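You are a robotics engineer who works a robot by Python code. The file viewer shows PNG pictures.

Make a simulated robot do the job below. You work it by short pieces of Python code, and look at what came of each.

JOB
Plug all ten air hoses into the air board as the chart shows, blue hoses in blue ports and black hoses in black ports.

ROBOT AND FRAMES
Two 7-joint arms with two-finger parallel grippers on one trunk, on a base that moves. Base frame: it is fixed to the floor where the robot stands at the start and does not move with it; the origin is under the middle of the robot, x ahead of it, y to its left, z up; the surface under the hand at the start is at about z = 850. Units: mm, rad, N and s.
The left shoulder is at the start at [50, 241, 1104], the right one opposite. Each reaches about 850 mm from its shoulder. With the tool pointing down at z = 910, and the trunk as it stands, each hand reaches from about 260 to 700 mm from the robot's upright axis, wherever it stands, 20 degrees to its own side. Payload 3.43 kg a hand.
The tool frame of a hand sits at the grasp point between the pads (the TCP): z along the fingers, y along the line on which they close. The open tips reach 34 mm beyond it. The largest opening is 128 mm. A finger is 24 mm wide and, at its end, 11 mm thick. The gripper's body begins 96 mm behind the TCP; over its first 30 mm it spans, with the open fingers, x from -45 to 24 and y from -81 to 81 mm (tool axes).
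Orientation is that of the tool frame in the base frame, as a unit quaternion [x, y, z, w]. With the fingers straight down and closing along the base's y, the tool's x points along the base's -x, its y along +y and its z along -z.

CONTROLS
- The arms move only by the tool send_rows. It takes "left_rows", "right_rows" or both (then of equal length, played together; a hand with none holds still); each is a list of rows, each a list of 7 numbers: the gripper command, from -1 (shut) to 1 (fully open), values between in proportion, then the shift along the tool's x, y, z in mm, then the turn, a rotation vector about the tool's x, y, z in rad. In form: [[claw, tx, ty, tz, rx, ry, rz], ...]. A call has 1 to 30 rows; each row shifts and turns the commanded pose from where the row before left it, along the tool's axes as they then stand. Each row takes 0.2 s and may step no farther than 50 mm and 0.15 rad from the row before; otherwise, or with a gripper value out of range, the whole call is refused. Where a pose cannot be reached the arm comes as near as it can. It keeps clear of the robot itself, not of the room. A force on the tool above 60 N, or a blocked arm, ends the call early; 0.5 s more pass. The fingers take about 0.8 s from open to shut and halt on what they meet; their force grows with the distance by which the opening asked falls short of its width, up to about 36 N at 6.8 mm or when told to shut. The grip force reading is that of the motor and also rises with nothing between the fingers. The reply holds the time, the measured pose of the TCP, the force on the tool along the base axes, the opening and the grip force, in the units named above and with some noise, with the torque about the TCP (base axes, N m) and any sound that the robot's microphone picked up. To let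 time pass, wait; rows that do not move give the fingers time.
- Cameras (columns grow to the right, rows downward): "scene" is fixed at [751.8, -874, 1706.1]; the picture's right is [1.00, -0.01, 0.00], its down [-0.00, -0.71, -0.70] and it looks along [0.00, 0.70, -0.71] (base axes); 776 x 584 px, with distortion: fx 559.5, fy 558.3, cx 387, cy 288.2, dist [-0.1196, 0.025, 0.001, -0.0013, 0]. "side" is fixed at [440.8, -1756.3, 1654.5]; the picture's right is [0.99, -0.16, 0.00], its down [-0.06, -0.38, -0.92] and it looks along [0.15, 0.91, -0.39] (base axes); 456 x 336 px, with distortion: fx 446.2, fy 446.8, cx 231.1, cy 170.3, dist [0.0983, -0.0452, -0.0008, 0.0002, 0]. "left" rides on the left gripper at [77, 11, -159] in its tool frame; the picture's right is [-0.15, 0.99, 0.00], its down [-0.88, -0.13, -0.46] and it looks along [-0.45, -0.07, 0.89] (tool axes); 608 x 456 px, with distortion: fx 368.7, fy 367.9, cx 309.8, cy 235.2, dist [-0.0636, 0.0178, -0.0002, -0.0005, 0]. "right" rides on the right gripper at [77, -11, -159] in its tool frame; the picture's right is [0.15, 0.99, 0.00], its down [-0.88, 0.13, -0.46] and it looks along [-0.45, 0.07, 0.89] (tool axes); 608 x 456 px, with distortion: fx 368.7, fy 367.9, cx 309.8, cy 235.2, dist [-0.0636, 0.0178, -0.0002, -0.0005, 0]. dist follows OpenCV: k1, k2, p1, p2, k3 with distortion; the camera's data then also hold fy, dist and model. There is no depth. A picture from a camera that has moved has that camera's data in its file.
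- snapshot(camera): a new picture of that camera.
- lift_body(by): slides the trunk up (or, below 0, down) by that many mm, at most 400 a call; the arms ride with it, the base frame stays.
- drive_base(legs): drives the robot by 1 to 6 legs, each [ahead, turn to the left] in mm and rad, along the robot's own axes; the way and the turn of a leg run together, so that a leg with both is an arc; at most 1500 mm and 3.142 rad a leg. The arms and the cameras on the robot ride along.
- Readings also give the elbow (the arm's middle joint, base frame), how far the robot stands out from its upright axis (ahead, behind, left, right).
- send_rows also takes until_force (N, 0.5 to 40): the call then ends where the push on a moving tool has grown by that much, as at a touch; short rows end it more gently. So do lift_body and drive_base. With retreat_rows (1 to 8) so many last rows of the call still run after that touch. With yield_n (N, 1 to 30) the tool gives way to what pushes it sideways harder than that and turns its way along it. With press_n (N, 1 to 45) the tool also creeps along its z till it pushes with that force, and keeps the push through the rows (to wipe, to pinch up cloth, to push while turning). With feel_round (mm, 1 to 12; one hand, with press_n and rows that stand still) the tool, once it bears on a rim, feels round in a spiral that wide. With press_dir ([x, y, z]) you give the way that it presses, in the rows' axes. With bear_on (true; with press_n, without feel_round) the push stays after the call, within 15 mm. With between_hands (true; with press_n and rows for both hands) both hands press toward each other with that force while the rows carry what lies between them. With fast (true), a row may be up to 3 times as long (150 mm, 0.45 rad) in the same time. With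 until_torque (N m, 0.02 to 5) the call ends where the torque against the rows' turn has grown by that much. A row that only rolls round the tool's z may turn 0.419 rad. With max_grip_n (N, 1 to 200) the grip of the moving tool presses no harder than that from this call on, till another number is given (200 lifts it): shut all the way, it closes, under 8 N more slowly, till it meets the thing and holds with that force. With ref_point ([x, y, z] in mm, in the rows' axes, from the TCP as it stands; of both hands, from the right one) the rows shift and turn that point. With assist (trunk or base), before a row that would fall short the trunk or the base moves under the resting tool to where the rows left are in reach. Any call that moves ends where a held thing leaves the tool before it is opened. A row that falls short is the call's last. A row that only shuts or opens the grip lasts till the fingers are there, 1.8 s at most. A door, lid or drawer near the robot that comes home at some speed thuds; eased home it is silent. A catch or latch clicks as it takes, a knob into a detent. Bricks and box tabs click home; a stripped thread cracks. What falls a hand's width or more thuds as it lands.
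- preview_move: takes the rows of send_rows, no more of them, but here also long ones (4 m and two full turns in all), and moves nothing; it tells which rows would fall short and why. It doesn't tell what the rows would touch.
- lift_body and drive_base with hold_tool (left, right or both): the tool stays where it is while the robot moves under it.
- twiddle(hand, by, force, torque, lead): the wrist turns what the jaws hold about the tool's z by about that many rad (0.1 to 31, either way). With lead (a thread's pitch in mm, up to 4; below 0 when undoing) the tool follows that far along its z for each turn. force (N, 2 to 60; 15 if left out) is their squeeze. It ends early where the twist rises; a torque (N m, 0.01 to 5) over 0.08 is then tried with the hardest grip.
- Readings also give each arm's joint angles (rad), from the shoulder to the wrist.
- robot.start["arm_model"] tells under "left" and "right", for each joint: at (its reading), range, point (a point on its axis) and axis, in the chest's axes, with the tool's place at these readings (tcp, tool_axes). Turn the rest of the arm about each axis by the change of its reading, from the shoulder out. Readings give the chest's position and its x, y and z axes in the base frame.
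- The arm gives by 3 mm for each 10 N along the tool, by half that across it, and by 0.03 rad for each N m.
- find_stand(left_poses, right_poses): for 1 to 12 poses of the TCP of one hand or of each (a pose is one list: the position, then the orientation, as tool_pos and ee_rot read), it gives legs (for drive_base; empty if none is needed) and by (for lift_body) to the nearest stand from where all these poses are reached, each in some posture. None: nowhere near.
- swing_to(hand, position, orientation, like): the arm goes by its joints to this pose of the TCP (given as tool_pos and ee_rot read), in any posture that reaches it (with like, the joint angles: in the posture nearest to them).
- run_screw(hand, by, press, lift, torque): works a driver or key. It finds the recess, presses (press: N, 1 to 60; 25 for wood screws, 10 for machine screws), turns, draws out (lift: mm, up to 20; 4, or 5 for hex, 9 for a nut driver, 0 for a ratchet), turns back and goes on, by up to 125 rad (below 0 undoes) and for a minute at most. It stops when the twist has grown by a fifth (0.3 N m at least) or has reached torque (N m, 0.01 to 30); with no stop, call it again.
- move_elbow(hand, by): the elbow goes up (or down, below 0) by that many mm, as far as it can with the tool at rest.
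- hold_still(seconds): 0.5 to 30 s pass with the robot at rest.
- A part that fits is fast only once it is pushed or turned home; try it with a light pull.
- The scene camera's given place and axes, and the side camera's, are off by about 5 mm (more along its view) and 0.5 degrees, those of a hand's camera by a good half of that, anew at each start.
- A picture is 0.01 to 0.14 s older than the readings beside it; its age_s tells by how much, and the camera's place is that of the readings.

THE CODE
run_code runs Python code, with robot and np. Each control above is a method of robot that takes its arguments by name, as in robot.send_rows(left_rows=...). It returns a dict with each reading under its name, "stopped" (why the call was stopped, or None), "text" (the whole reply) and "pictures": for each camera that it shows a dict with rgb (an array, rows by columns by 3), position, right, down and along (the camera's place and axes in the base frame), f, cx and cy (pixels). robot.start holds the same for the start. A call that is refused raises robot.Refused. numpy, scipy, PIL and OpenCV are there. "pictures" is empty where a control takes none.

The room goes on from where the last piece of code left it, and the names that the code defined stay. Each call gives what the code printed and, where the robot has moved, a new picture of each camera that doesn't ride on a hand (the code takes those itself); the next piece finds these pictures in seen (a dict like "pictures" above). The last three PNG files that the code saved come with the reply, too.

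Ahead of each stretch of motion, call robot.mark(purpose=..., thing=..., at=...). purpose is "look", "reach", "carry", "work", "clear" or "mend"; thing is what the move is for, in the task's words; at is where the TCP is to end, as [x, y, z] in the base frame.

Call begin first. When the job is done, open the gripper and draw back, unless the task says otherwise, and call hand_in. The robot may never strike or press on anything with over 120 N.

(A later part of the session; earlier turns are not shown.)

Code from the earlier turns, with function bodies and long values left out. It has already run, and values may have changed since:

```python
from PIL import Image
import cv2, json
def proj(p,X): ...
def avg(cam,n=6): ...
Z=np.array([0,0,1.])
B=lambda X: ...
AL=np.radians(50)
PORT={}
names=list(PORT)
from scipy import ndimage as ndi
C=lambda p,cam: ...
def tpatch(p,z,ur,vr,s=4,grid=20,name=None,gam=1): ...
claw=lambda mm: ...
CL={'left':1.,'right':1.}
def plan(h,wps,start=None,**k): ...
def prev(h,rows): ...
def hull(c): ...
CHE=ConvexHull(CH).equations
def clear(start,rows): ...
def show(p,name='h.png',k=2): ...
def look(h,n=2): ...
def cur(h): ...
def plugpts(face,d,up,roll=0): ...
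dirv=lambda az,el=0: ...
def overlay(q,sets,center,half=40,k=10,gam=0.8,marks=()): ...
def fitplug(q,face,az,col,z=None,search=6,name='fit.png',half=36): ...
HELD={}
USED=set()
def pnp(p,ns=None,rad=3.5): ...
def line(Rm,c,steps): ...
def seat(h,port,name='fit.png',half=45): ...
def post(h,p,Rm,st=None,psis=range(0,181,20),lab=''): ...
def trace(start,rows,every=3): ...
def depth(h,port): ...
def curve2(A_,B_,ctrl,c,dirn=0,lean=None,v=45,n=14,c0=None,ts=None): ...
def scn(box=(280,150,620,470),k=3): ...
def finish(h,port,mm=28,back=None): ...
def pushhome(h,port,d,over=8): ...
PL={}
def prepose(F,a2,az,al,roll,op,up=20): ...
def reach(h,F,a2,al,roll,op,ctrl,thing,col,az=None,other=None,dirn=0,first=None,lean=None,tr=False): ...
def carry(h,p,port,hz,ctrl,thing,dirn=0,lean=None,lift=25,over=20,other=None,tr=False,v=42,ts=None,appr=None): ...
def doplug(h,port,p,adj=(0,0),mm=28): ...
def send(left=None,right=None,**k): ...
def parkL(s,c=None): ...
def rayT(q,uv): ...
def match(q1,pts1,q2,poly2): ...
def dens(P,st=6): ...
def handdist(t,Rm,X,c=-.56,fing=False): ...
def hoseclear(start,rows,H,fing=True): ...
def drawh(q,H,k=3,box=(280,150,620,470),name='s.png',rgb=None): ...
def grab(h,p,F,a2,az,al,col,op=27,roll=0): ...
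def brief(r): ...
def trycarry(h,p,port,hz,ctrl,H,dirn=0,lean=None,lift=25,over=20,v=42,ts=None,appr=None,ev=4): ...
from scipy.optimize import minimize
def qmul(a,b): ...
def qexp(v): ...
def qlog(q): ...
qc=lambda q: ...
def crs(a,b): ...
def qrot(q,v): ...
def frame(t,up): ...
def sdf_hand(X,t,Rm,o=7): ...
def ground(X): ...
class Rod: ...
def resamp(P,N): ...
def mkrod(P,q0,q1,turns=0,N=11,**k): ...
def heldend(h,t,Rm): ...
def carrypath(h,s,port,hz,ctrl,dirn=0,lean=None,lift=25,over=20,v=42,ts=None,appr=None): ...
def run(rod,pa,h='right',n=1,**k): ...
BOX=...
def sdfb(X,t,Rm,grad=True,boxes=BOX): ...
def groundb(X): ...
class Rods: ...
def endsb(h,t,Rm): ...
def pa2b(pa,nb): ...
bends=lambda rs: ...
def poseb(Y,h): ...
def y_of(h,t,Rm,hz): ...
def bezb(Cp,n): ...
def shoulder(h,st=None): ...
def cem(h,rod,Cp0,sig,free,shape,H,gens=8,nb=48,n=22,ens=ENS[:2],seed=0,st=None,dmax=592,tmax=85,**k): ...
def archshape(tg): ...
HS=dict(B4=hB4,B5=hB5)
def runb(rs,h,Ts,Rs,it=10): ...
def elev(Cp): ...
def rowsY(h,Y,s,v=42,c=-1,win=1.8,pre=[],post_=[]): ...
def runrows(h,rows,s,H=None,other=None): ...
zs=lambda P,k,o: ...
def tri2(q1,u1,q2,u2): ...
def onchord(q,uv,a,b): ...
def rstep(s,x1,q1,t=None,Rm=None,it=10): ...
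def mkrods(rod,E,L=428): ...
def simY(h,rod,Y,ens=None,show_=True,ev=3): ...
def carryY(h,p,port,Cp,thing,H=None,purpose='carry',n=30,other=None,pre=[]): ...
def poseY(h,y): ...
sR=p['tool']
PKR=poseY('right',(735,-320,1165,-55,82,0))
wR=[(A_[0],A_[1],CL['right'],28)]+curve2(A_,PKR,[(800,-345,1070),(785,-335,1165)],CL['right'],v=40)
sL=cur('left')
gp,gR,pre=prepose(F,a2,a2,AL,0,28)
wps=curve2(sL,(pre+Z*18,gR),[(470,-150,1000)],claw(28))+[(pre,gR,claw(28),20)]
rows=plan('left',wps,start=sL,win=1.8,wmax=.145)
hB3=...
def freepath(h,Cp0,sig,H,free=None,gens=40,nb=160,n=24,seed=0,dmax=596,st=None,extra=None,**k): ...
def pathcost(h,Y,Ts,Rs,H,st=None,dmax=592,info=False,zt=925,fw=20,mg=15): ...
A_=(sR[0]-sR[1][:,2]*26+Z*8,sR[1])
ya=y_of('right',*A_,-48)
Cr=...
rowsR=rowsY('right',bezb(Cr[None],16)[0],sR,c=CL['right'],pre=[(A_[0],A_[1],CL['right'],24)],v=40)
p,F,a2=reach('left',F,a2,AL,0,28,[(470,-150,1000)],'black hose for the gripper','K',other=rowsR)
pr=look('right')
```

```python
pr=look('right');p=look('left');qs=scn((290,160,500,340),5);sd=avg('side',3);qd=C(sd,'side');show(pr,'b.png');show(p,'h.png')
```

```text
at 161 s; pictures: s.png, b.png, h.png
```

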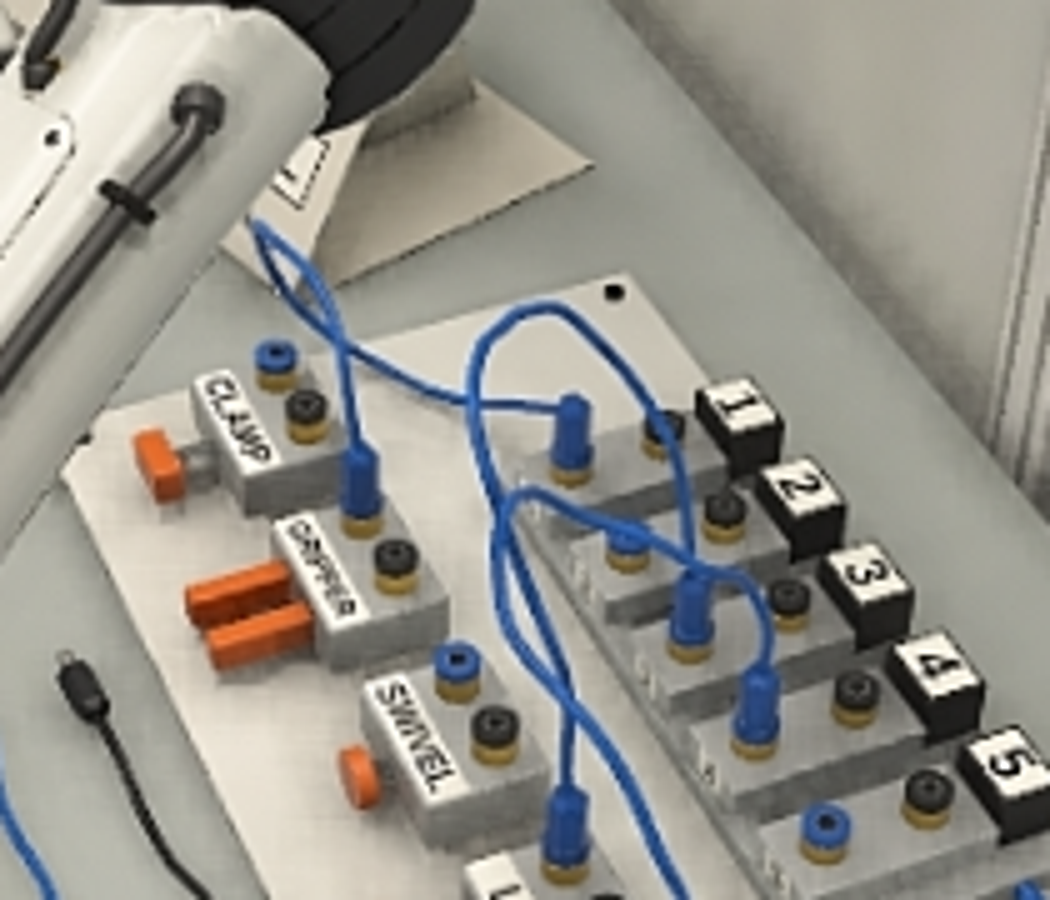

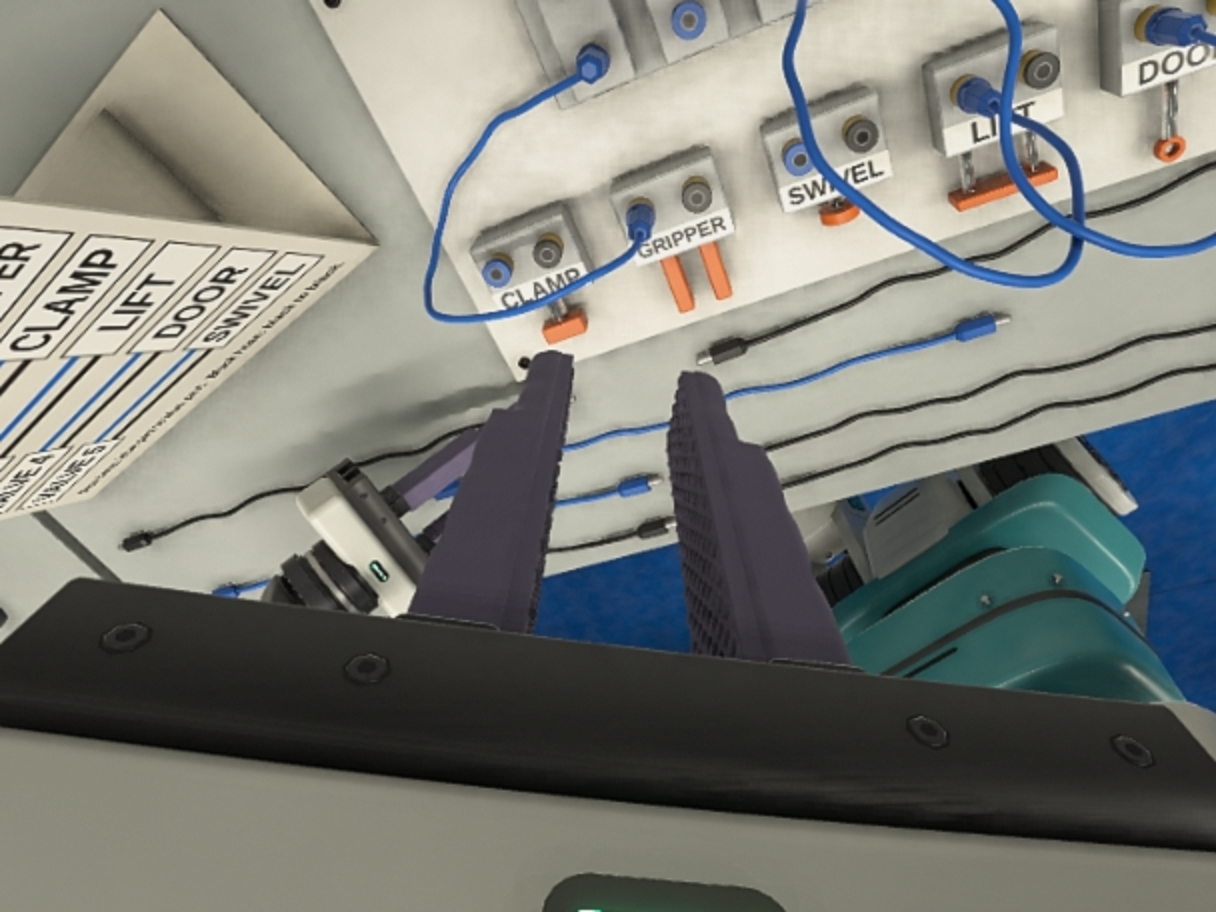

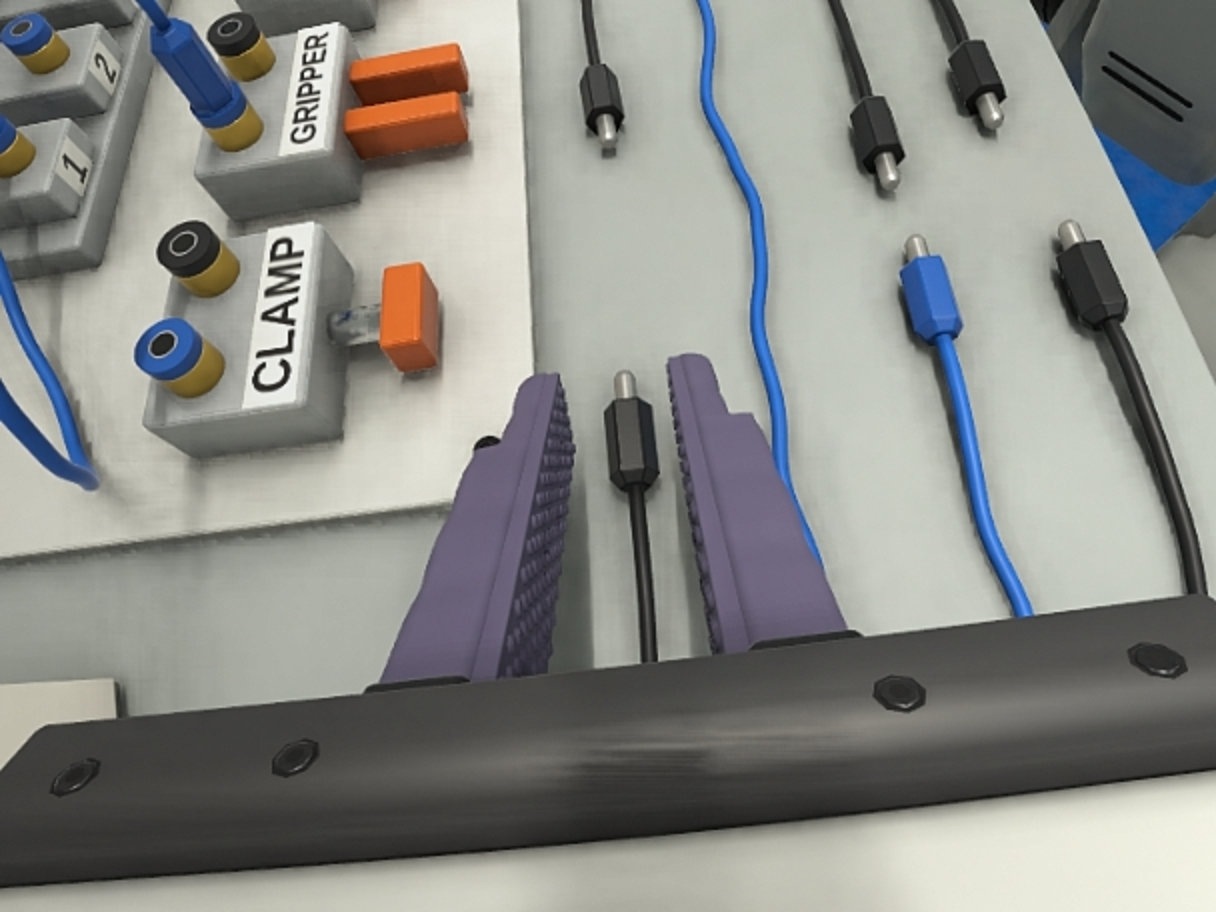

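```python
qr=C(pr,'right');ZS=lambda P:zs(P,5,(290,160));Z2=lambda P:zs(P,2,(0,0))
a1=match(qr,Z2([(635,252),(590,277),(540,305),(480,318),(430,308)]),qs,ZS([(360,450),(350,400),(338,335),(320,290),(285,245),(257,225)]))
a2_=match(qr,Z2([(437,250),(450,190),(490,130),(540,97)]),qs,ZS([(257,230),(280,285),(330,335),(390,372),(450,400),(560,408)]))
b1=match(qr,Z2([(800,10),(790,70),(812,150),(870,210),(950,262),(1030,283),(1075,255)]),qs,ZS([(690,560),(680,480),(650,405),(600,345),(550,306),(510,318),(482,355),(474,400),(485,460)]))
b2=match(qr,Z2([(1078,200),(1065,150),(1020,115)]),qs,ZS([(474,400),(485,460),(520,555),(555,640),(570,700),(568,780)]))
c1=match(qr,Z2([(1005,10),(1012,60),(1005,130),(1025,190),(1080,230),(1150,252),(1210,243)]),qs,ZS([(768,650),(760,600),(735,577),(690,560),(630,530),(570,510),(530,492),(505,520),(498,570),(510,630),(560,700),(620,770)]))
```

```text
[317.2 125.8] -> [ 651.2 -277.4  951.9] e 0.4
[294.8 138.2] -> [ 654.4 -251.7  974.4] e 0.4
[269.8 152.2] -> [ 652.1 -220.2  982.6] e 0.7
[239.8 158.8] -> [ 653.1 -179.   970.3] e 0.5
[214.8 153.8] -> [ 662.  -142.1  945. ] e 0.4
[218.2 124.8] -> [ 680.9 -143.4  891.5] e 0.9
[224.8  94.8] -> [ 708.5 -162.5  865.5] e 0.2
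[244.8  64.8] -> [ 733.4 -207.6  871. ] e 0.7
[269.8  48.2] -> [ 742.3 -251.6  899.8] e 0.9
[399.8   4.8] -> [ 741.  -394.5  978.8] e 0.1
[394.8  34.8] -> [ 726.  -379.5 1019.5] e 0.4
[405.8  74.8] -> [ 700.8 -376.5 1054.9] e 0.9
[434.8 104.8] -> [ 656.6 -398.4 1026.2] e 0.1
[474.8 130.8] -> [ 648.  -415.  1084.9] e 0.7
[514.8 141.2] -> [ 639.6 -437.3 1105.8] e 0.1
[537.2 127.2] -> [ 656.1 -445.9 1125.2] e 0.2
[538.8  99.8] -> [ 636.8 -481.8 1044.5] e 0.7
[532.2  74.8] -> [ 644.8 -493.5 1005.7] e 0.1
[509.8  57.2] -> [ 648.6 -495.3  949. ] e 0.1
[502.2   4.8] -> [ 714.2 -472.3 1007.1] e 0.5
[505.8  29.8] -> [ 697.  -468.4 1020.5] e 0.2
[502.2  64.8] -> [ 673.9 -458.  1034.3] e 0.3
[512.2  94.8] -> [ 634.1 -472.5 1010.3] e 0.2
[539.8 114.8] -> [ 630.1 -475.8 1059.2] e 0.1
[574.8 125.8] -> [ 622.9 -492.6 1082.1] e 0.1
[604.8 121.2] -> [ 610.6 -523.3 1069. ] e 0.0
at 161 s; pictures: none, as the robot has not moved
```

```python
hB3=dens([(653,-280,930),(651,-277,952),(654,-252,974),(652,-220,983),(653,-179,970),(662,-142,945),(681,-143,891),(708,-162,865),(733,-208,871),(742,-252,900),(748,-288,930)])
hB5=dens([(747,-404,930),(741,-394,979),(726,-380,1020),(701,-377,1055),(670,-395,1085),(642,-435,1105),(632,-468,1085),(637,-482,1044),(645,-493,1005),(650,-493,950),(652,-488,930)])
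hB4=dens([(747,-462,930),(740,-466,975),(714,-472,1007),(674,-460,1035),(632,-475,1060),(612,-515,1073),(630,-568,1035),(650,-590,980),(652,-592,930)])
HS=dict(B3=hB3,B4=hB4,B5=hB5)
_fitplug=fitplug
def edgefit(q,F,a2,col,name='fit.png',half=36,rng_=4):
    g=q['rgb'].astype(np.float32);g=g.mean(2) if col=='K' else g[...,0];g=ndi.gaussian_filter(g,.5)
    def outline(x):
        d=dirv(a2+x[2]*4);f=F-13*dirv(a2)+13*d+x[0]*dirv(a2)+x[1]*dirv(a2+90);b,pn=plugpts(f,d,Z);uv=proj(q,B(b[:12]));ii=cv2.convexHull(uv.astype(np.float32),returnPoints=False)[:,0];P=[];Nn=[];W=[]
        for i,j in zip(ii,np.roll(ii,-1)):
            if i>=6 and j>=6:continue
            e=uv[j]-uv[i];n=np.array([e[1],-e[0]])/np.linalg.norm(e);n*=np.sign(n@(uv[i]-uv.mean(0)));ss=np.linspace(.12,.88,8)[:,None];P.append(uv[i]+ss*e);Nn.append(np.tile(n,(8,1)));W.append(np.full(8,np.linalg.norm(e)))
        return f,d,np.vstack(P),np.vstack(Nn),np.concatenate(W)
    def f(x):
        _,_,P,Nn,W=outline(x);s=lambda X:ndi.map_coordinates(g,X[:,::-1].T,order=1);return -(W*np.tanh((s(P+.8*Nn)-s(P-.8*Nn))/70)).sum()/W.sum()
    x0=min(([a,b,c] for a in np.arange(-rng_,rng_+.1,.7) for b in (-1.4,-.7,0,.7,1.4) for c in (-1,0,1)),key=f)
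    x0=minimize(f,x0,method='Nelder-Mead',options=dict(initial_simplex=np.r_[[x0],x0+.4*np.eye(3)],xatol=.02,fatol=1e-4)).x
    F2,d=outline(x0)[:2];a3=a2+x0[2]*4;b,pn=plugpts(F2,d,Z)
    im=overlay(q,[(proj(q,B(b)),(255,255,0)),(proj(q,B(pn)),(255,0,0))],proj(q,B(F2-7*d)),half,max(4,int(280/half)))
    if name:Image.fromarray(im).save(name)
    print('edge fit',F2,'az %.1f score %.2f'%(a3,-f(x0)));return F2,a3
def fitplug(q,face,az,col,z=None,search=6,name='fit.png',half=36):
    F,a2=_fitplug(q,face,az,col,z,search,name,half)
    return edgefit(q,F,a2,col,name,half) if col=='K' else (F,a2)
F,a2=fitplug(C(p,'left'),F,a2,'K')
```

```text
plug face [ 521.6 -155.3  856.8] az 269.6 score 1075
edge fit [ 521.6 -158.8  856.8] az 269.8 score 0.78
at 161 s; pictures: fit.png
```

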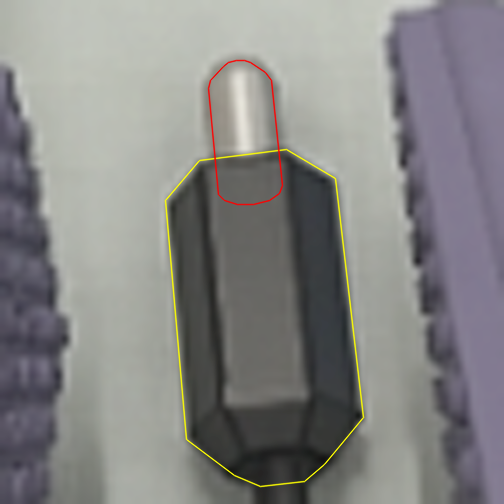

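```python
p=grab('left',p,F,a2,a2,AL,'K',28)
rows=trycarry('left',p,'gripK',200,[(525,-215,925),(565,-295,945)],HS,lift=18,appr=np.array([-22,5,14.]),ev=2)
```

```text
max u 584 min z 849.3 chart 102
5 rows: every row is in reach
t 162.6 []
   left [ 522.  -124.6  880.8] F [1.1 0.4 2.9] open 14.6 q [1.38, 0.55, -1.71, 1.11, -0.71, 1.34, -1.74] elb [ 232.4   56.8 1116.6]
corner [ 522.2 -143.7  849.6] flat False hgt seen 7.2
held: hgt 7.2 slide 0.9 edge 7.9
max u 663 min z 856.3 chart 105
   2 tip [ 522.7 -157.7  879.3] wrist [ 516.6   43.8 1059. ]
   4 tip [ 526.8 -184.1  898.2] wrist [ 492.4   -8.9 1100.8]
   6 tip [ 535.2 -212.7  913.4] wrist [ 471.5  -70.8 1134. ]
   8 tip [ 547.7 -240.4  925.4] wrist [ 456.8 -136.2 1157.2]
   10 tip [ 563.6 -265.2  934.2] wrist [ 448.8 -201.  1170. ]
   12 tip [ 583.4 -287.1  940.4] wrist [ 447.8 -265.9 1172.8]
   14 tip [ 606.7 -304.   943.8] wrist [ 454.5 -326.5 1165.7]
   16 tip [ 633.1 -314.8  941.3] wrist [ 470.8 -371.5 1149.4]
   18 tip [ 651.1 -319.1  931. ] wrist [ 488.  -378.5 1137.8]
hose clearance {'B3': (18, 'f1', 17), 'B4': (71, 'body', 18), 'B5': (63, 'body', 18)}
18 rows: every row is in reach
seated {'B3': (np.float64(13.098946593944596), 'f1'), 'B4': (np.float64(74.15228986479677), 'body'), 'B5': (np.float64(73.3469751865712), 'body')}
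at 163 s; pictures: scene, side, fit.png
```

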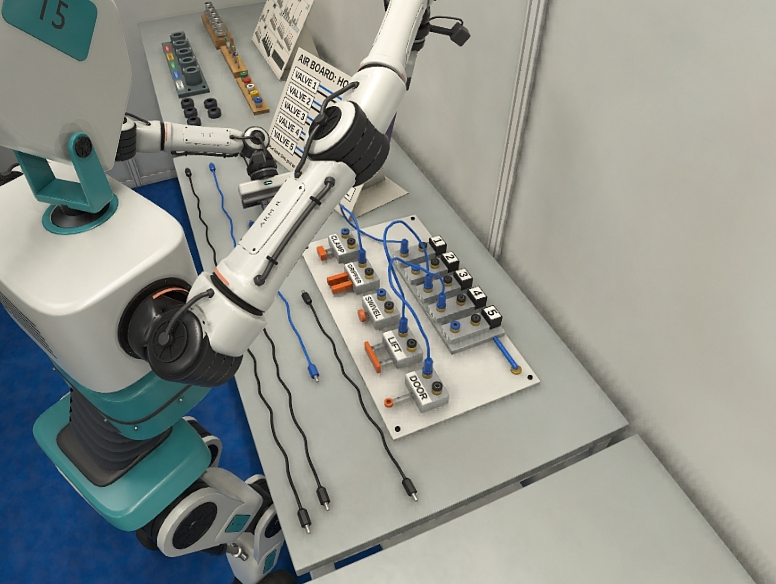

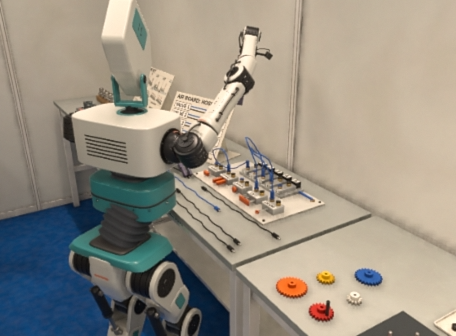

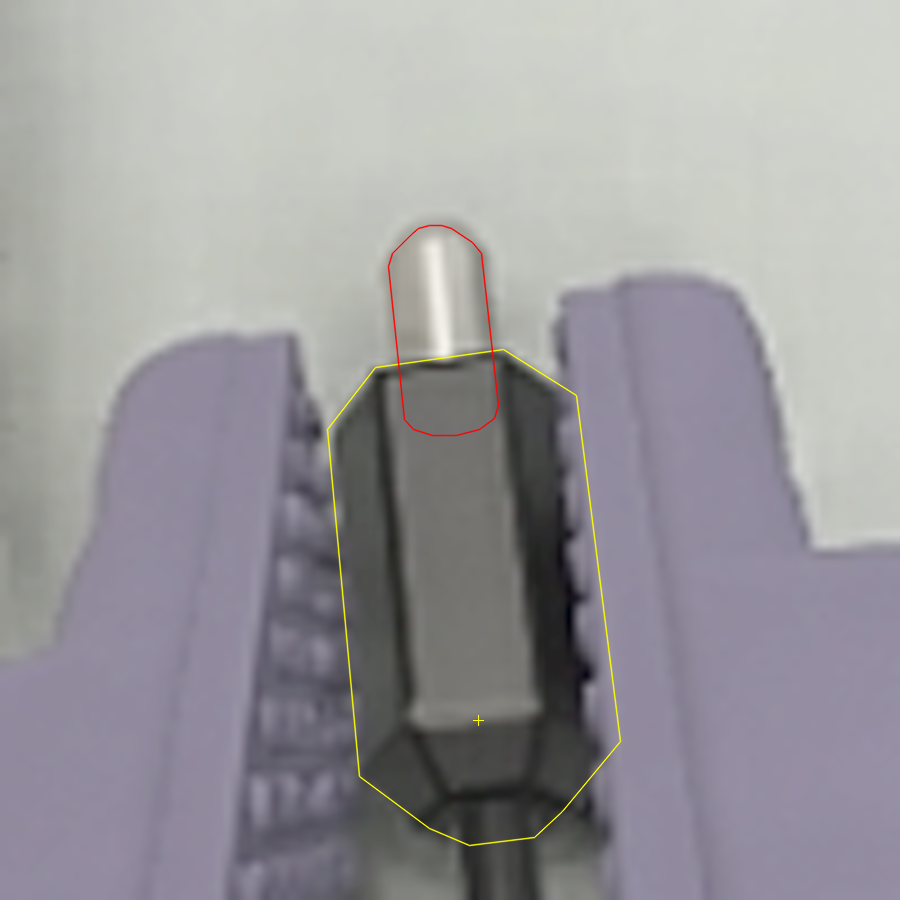

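```python
p=carry('left',p,'gripK',200,[(525,-215,925),(565,-295,945)],'black hose to the gripper',lift=18,appr=np.array([-22,5,14.]));show(look('right'),'b.png')
```

```text
max u 663 min z 856.3 chart 105
18 rows: every row is in reach
t 166.7 []
   left [ 632.7 -328.2  955.5] F [ 0.7 -0.4 -0.6] open 14.6 q [1.98, -0.26, -2.04, 1.58, -1.91, 1.1, -1.29] elb [ 358.7 -150.9 1281.9]
pnp [-0.  -0.   0.1 -0.  -0.9  0.3] [('clampB', 0.1), ('clampK', 0.1), ('gripK', 0.0), ('swivelB', 0.1), ('swivelK', 0.1), ('v1K', 0.1), ('v2B', 0.4), ('v4K', 0.1)]
port seen-model [0. 0. 0.] score 29 tip-port(model) [ 1.2 -1.9  7.2] axis [  -0.2   -0.4 -100. ]
at 167 s; pictures: scene, side, h.png, b.png
```

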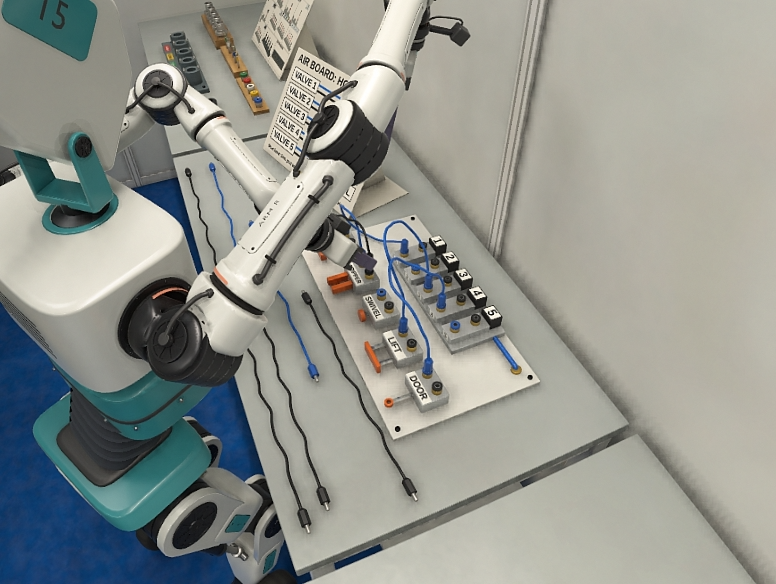

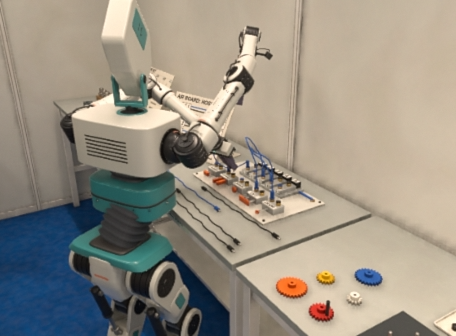

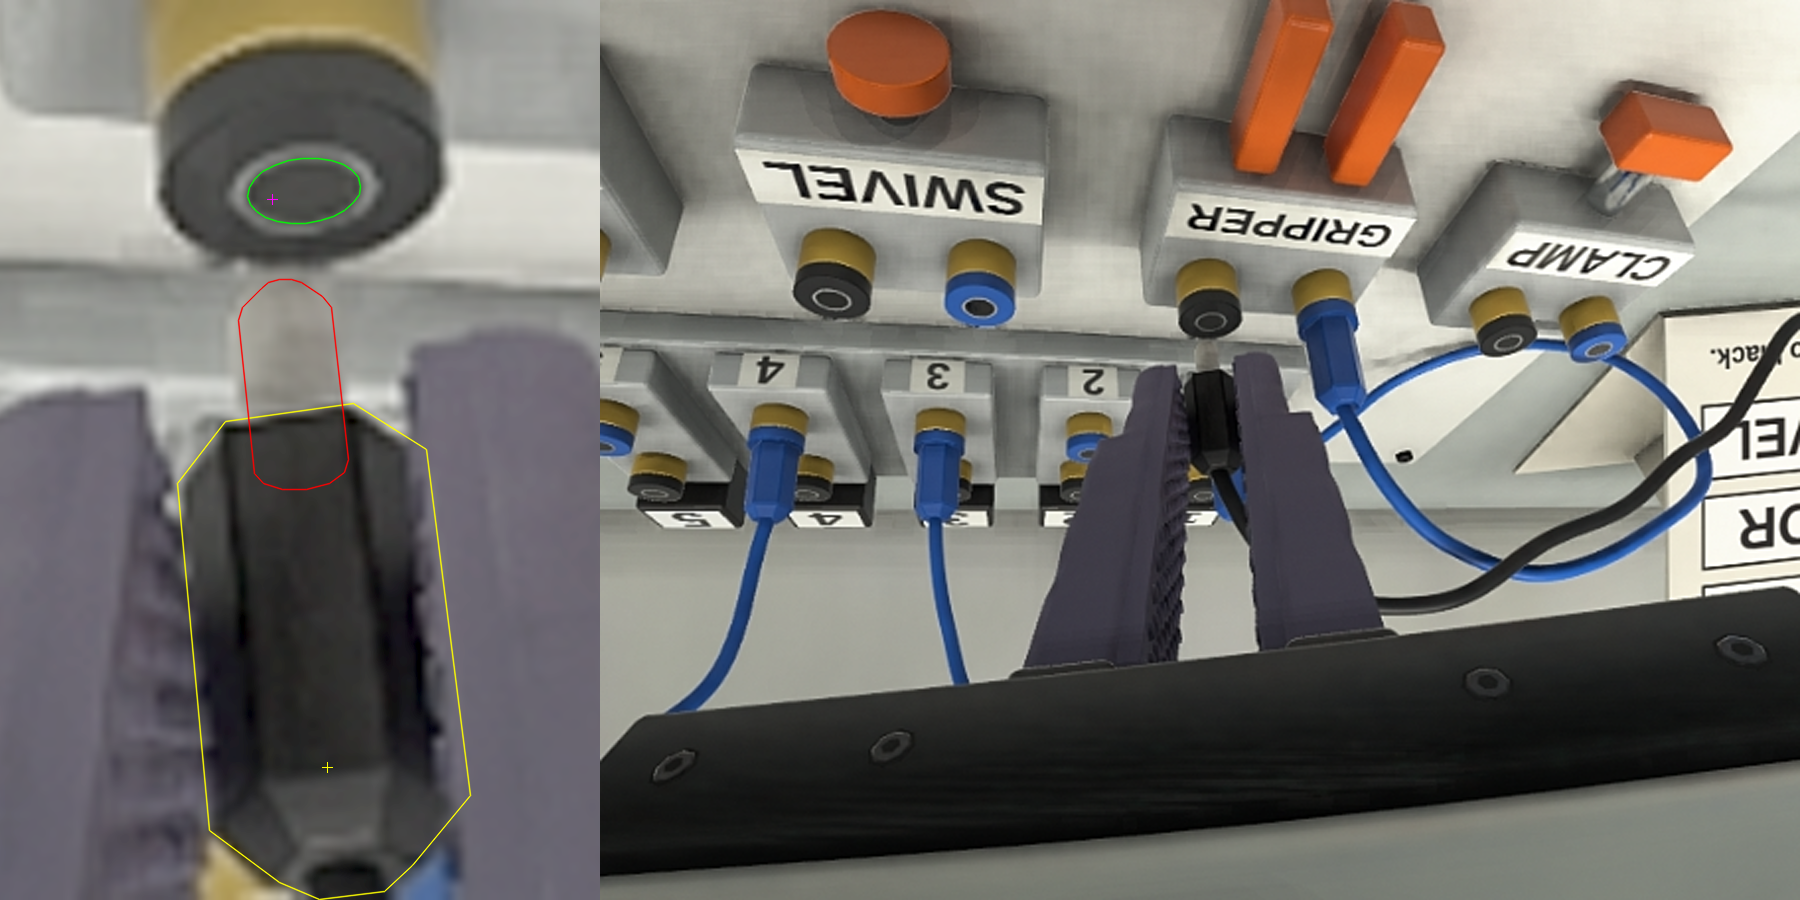

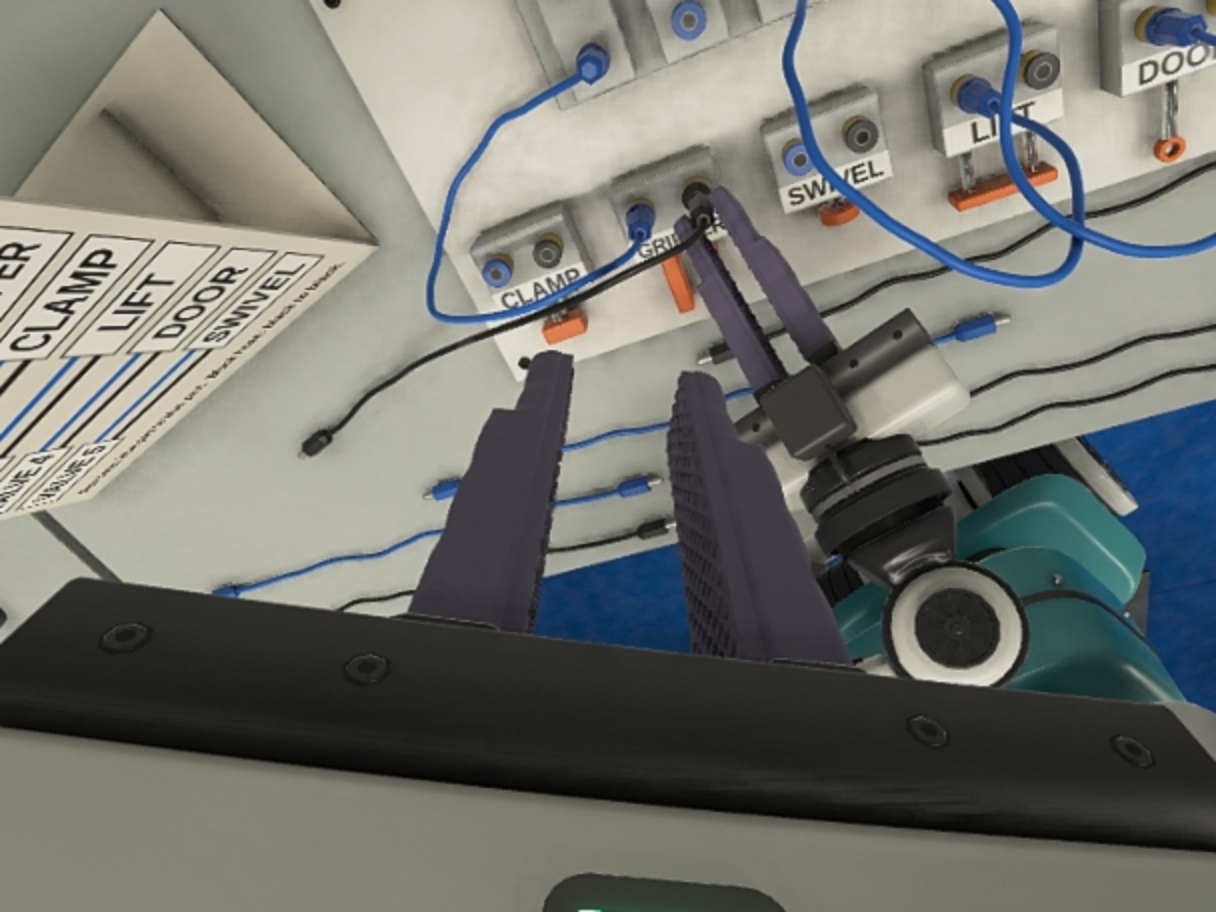

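```python
ok=doplug('left','gripK',p);p=look('left');pr=look('right');qr=C(pr,'right');show(pr,'b.png');print(ok)
tpatch(qr,856.8,(440,700),(-150,200),3,20,'a.png')
```

```text
t 168.3 ["stopped in row 6 (left hand): the force on the tool changed by as much as was asked; the commanded pose now lies on the row's line, as far along as the tool got"]
   left [ 627.6 -326.   947. ] F [0.7 0.1 0.3] open 14.6 q [1.92, -0.24, -2.01, 1.6, -1.98, 1.15, -1.27] elb [ 362.4 -142.4 1266.1]
tip-port [-2.6  0.4 -0.9]
pnp [ 0.1 -0.2  0.2 -0.3 -0.8 -0.8] [('clampB', 0.2), ('clampK', 0.1), ('swivelB', 0.1), ('swivelK', 0.1), ('v2B', 0.1), ('v4K', 0.3)]
face-port [-2.5  0.6 12.5]
NO SNAP
False
at 168 s; pictures: scene, side, fit.png, b.png, a.png
```

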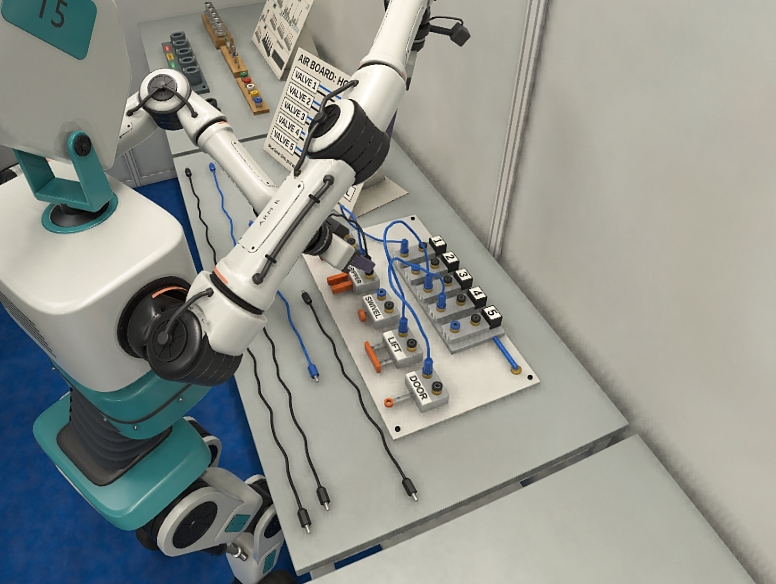

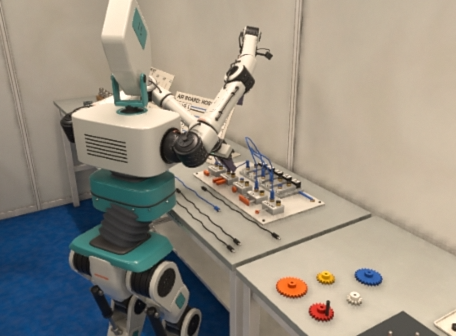

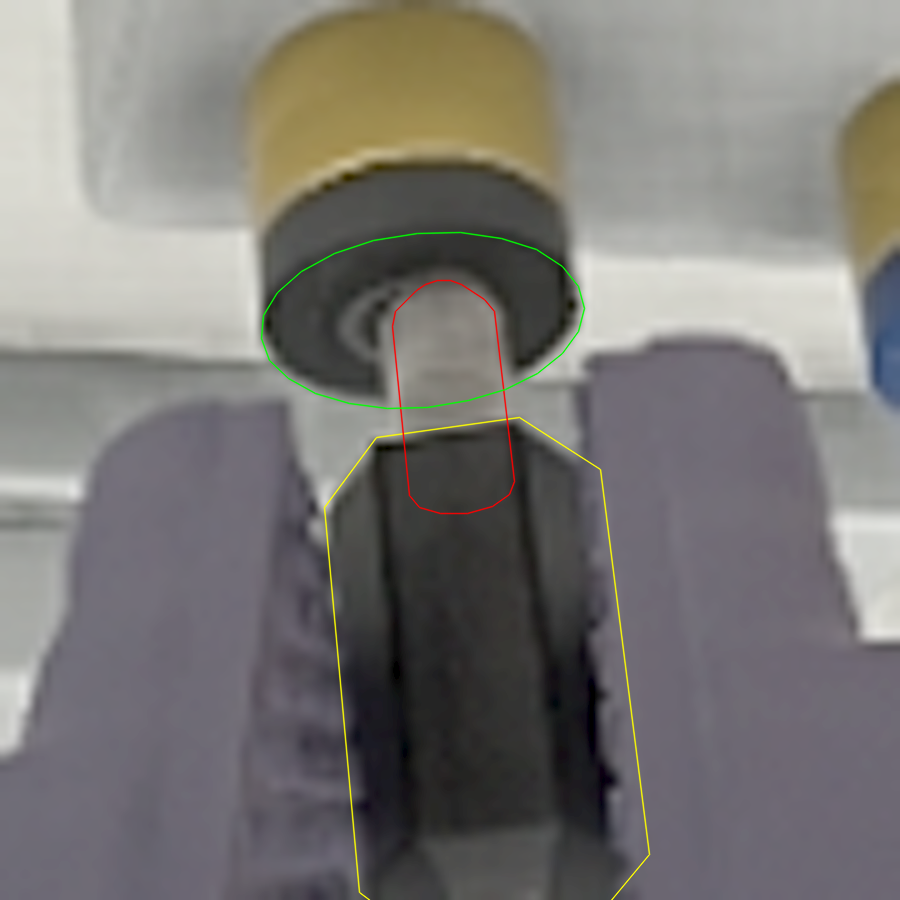

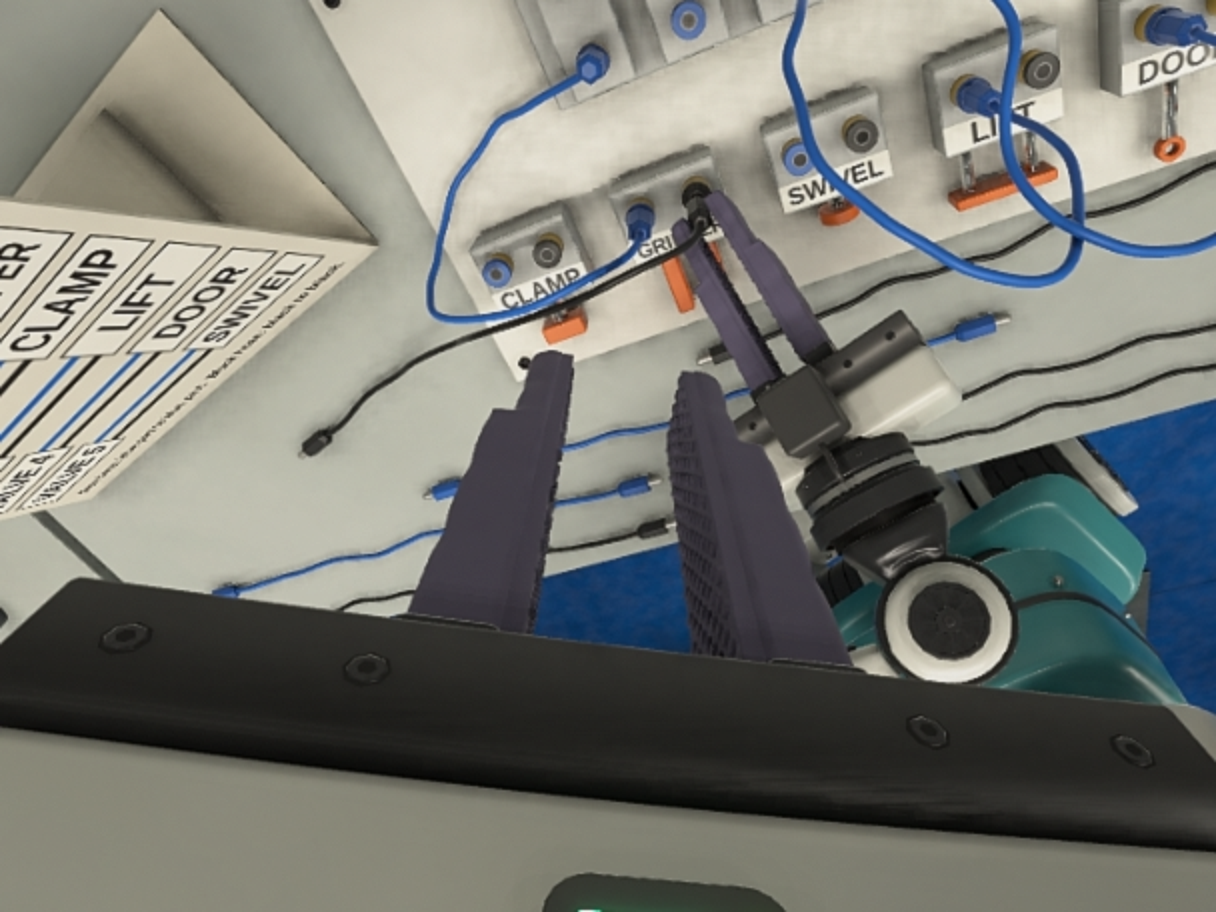

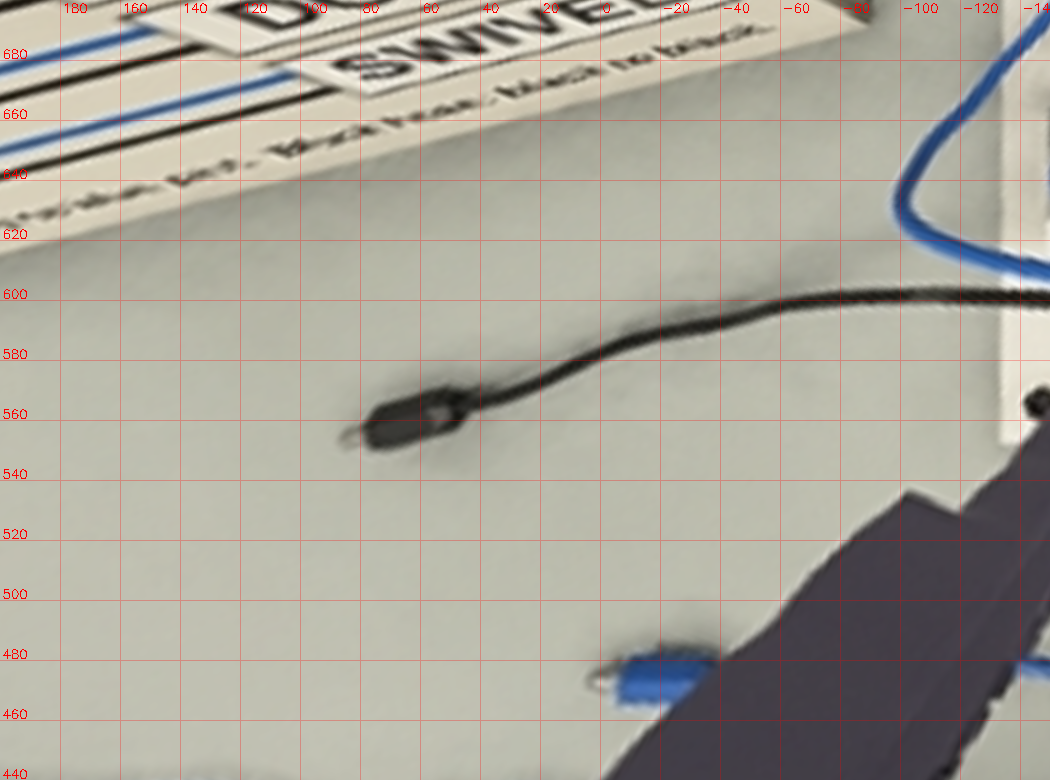

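```python
def reenter(h,port,adj=(0,0),mm=28):
    p=pnp(look(h),[n for n in names if n not in USED and n!=port]);t,Rm=p['tool'];F,pt,al=HELD[h];e=PORT[port]-(t+Rm@(F+13*pt))+[adj[0],adj[1],0];print('e',e)
    robot.mark(purpose='mend',thing='air hose into port '+port,at=B(t+e-13*Z).tolist());up=max(e[2]+.8,0)
    r=send(**{h:line(Rm,-1,[[e[0]*.4,e[1]*.4,up],[e[0]*.6,e[1]*.6,0]]+[[0,0,-(up-e[2]+9)/5]]*5)},until_force=7);d=depth(h,port);print('tip-port',d)
    if d[2]<-4.5:
        r,d=pushhome(h,port,d)
        if 'snap' in str(r.get('heard')):seat(h,port,name=None);finish(h,port,mm);return True
    seat(h,port);print('NO SNAP');return False
ok=reenter('left','gripK');p=look('left');show(p);print(ok)
```

```text
pnp [ 0.1 -0.2  0.2 -0.3 -0.7 -0.7] [('clampB', 0.2), ('clampK', 0.1), ('swivelB', 0.1), ('swivelK', 0.1), ('v2B', 0.1), ('v4K', 0.3)]
e [ 2.4 -0.5  0.5]
t 170.1 []
   left [ 630.7 -325.6  941. ] F [1.  0.9 3.1] open 14.6 q [1.9, -0.25, -2.03, 1.58, -2.0, 1.15, -1.26] elb [ 360.8 -143.3 1261.7]
tip-port [ 0.4  0.8 -6.9]
t 171.7 ['heard: snap']
   left [ 630.6 -325.7  934.4] F [-3.8 -1.1 20.7] open 14.6 q [1.87, -0.25, -2.03, 1.58, -2.04, 1.16, -1.25] elb [ 365.8 -146.2 1253.1]
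tip-port [  1.3   0.4 -13.1] heard snap
pnp [-0.8  0.2 -0.7 -0.2  0.1  0.1] [('clampB', 0.1), ('clampK', 0.0), ('swivelB', 0.1), ('swivelK', 0.1)]
face-port [ 0.2  0.  -0.6]
t 172.3 []
   left [ 631.5 -326.6  934.1] F [-1.9 -0.3 -7.9] open 14.6 q [1.87, -0.24, -2.02, 1.57, -2.0, 1.15, -1.29] elb [ 362.2 -141.8 1253.7]
pull -7.9 tip-port [  0.7   0.2 -14.1]
t 173.8 []
   left [ 631.9 -326.4  934.6] F [-0.  -0.1 -0.4] open 28.4 q [1.87, -0.24, -2.02, 1.57, -2.0, 1.15, -1.29] elb [ 363.6 -142.4 1254.1]
True
at 174 s; pictures: scene, side, h.png
```

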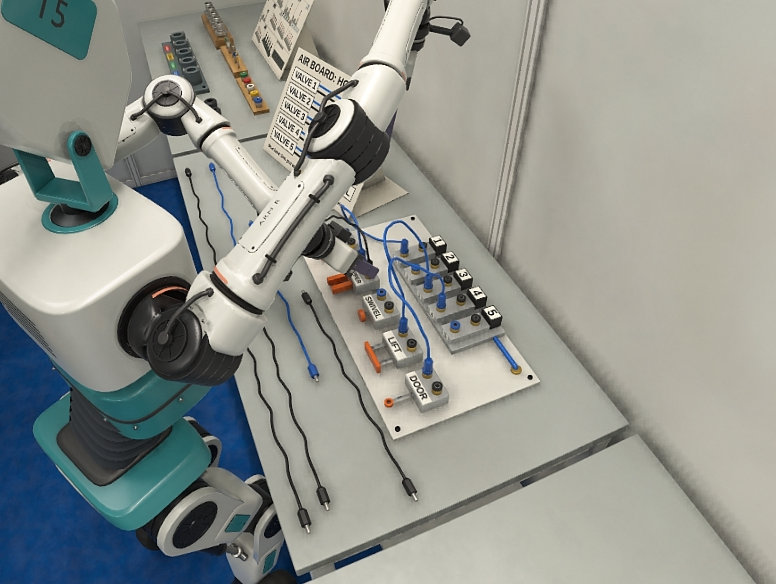

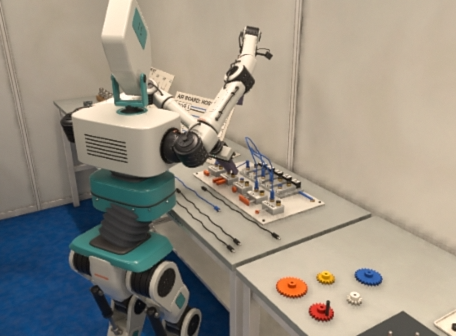

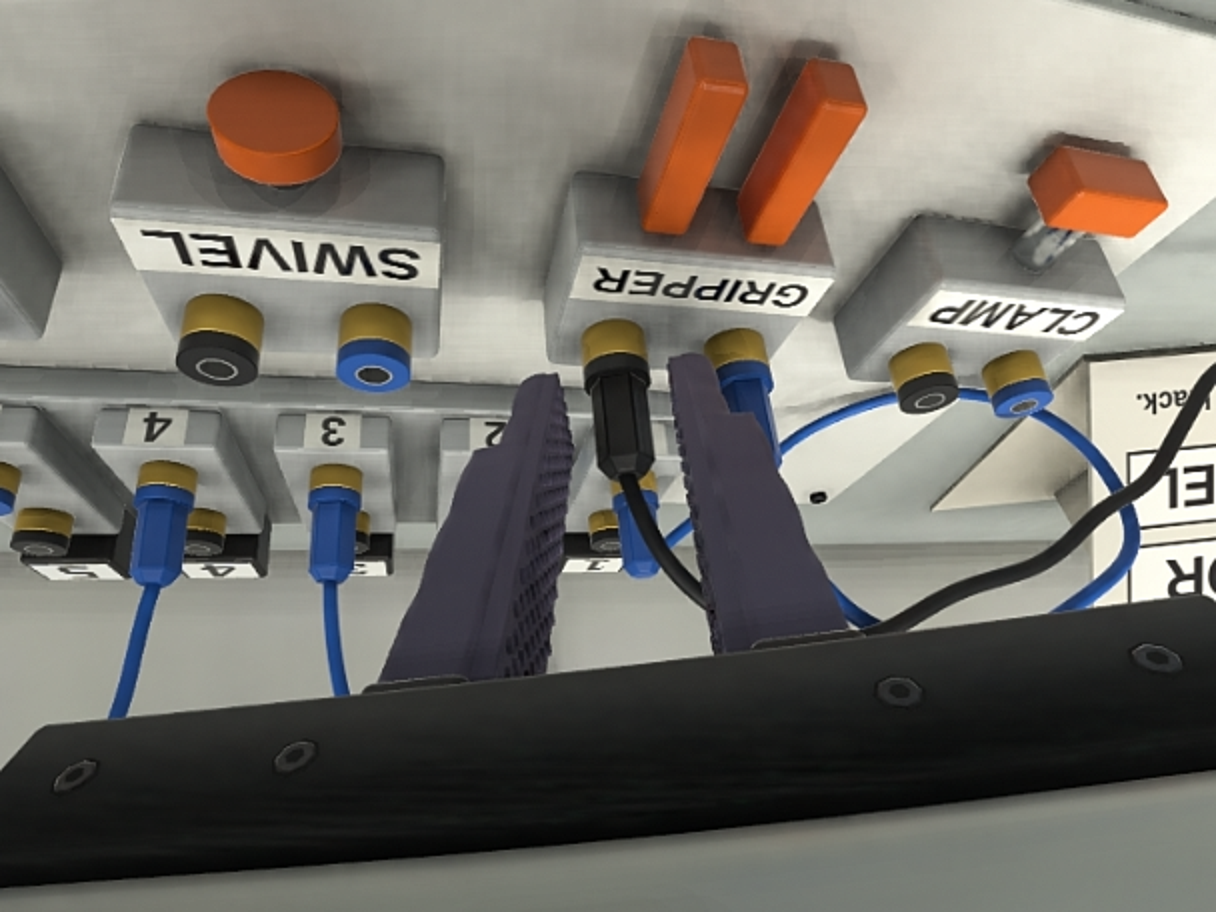

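```python
def enter(h,port,p,adj=(0,0),gain=.72):
    t,Rm=p['tool'];F,pt,al=HELD[h];e=PORT[port]-(t+Rm@(F+13*pt));e[:2]*=gain;e=e+[adj[0],adj[1],0]
    robot.mark(purpose='work',thing='air hose into port '+port,at=B(t+e-13*Z).tolist())
    dz=min(0,e[2]+2.0);n=5
    r=send(**{h:line(Rm,-1,[[e[0]*.7,e[1]*.7,dz*.5],[e[0]*.3,e[1]*.3,dz*.5]]+[[0,0,-(e[2]*-1+dz+9)/n]]*n)},until_force=7)
    d=depth(h,port);print('tip-port',d);return r,d
pr=look('right');qr=C(pr,'right');F,a2=fitplug(qr,(556,74),104,'K',half=20)
hK5=dens([(653,-318,930),(652,-310,965),(648,-280,995),(640,-230,985),(628,-160,945),(610,-80,895),(585,-10,863),(564,46,857)])
sL=p['tool'];rowsL=plan('left',parkL(sL),start=sL,win=1.8,wmax=.145);clear(sL,rowsL);hoseclear(sL,rowsL,HS);print(len(rowsL))
sR=pr['tool'];gp,gR,pre=prepose(F,a2,a2,AL,0,28);print('d',np.linalg.norm(gp-236*gR[:,2]-shoulder('right')),handdist(gp,gR,hK5),handdist(gp,gR,hB3))
ctrl=[(620,-150,1160),(560,30,1020)];wps=curve2(sR,(pre+Z*18,gR),ctrl,claw(28),-1)+[(pre,gR,claw(28),20)];rows=plan('right',wps,start=sR,win=1.8,wmax=.145);clear(sR,rows);trace(sR,rows,2);hoseclear(sR,rows,dict(HS,K5=hK5[:-12]))
idle=lambda h,n:[[CL[h],0,0,0,0,0,0]]*n
def pad2(a,b):
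    n=max(len(a),len(b));return a+[[a[-1][0]]+[0.]*6]*(n-len(a)),b+[[b[-1][0]]+[0.]*6]*(n-len(b))
l_,r_=pad2(rowsL,idle('right',3)+rows);print(robot.preview_move(left_rows=l_,right_rows=r_)['text']);trace(sL,rowsL,2)
```

```text
plug face [557.9  72.2 856.8] az 107.3 score 124
edge fit [557.3  73.  856.8] az 107.6 score 0.80
max u 665 min z 908.6 chart 154
hose clearance {'B3': (11, 'f1', 1), 'B4': (73, 'body', 1), 'B5': (69, 'body', 2)}
17
d 602.0846941177912 (np.float64(21.373429885877282), 'low') (np.float64(25.42833813354332), 'wrist')
max u 826 min z 876.2 chart 53
   2 tip [ 681.4 -268.2 1185.8] wrist [ 722.6 -307.4 1449.8]
   4 tip [ 658.6 -219.8 1167.8] wrist [ 703.6 -279.5 1427.2]
   6 tip [ 637.  -169.9 1143.2] wrist [ 685.3 -250.3 1396.4]
   8 tip [ 617.3 -121.2 1113.6] wrist [ 668.8 -221.8 1358.8]
   10 tip [ 600.   -75.3 1079.9] wrist [ 654.3 -195.4 1315.5]
   12 tip [ 585.8  -34.5 1044.1] wrist [ 642.5 -172.8 1269. ]
   14 tip [ 574.3    1.8 1005.5] wrist [ 633.1 -154.3 1217.8]
   16 tip [566.3  31.1 965.9] wrist [ 626.8 -141.8 1164.2]
   18 tip [562.3  51.3 927.3] wrist [ 624.  -136.9 1110.8]
   20 tip [561.4  60.  891.3] wrist [ 624.1 -137.1 1064.8]
hose clearance {'B3': (44, 'wrist', 21), 'B4': (202, 'f1', 1), 'B5': (127, 'f1', 1), 'K5': (41, 'low', 21)}
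every row is in reach
   2 tip [ 634.6 -325.3  934.7] wrist [ 474.1 -383.1 1143.9]
   4 tip [ 596.9 -327.7  961.9] wrist [ 447.6 -358.5 1184.7]
   6 tip [ 556.6 -319.8  976.8] wrist [ 425.9 -311.7 1212.9]
   8 tip [ 514.5 -303.7  987.9] wrist [ 406.1 -256.9 1230.7]
   10 tip [ 470.6 -279.3  995.3] wrist [ 387.6 -195.3 1238.1]
   12 tip [ 423.8 -245.8  998.9] wrist [ 369.3 -126.  1234.6]
   14 tip [ 376.4 -204.9  998.8] wrist [ 351.2  -53.5 1220.9]
   16 tip [ 331.6 -160.5  995.5] wrist [ 333.6   16.2 1199.6]
at 174 s; pictures: scene, side, fit.png
```

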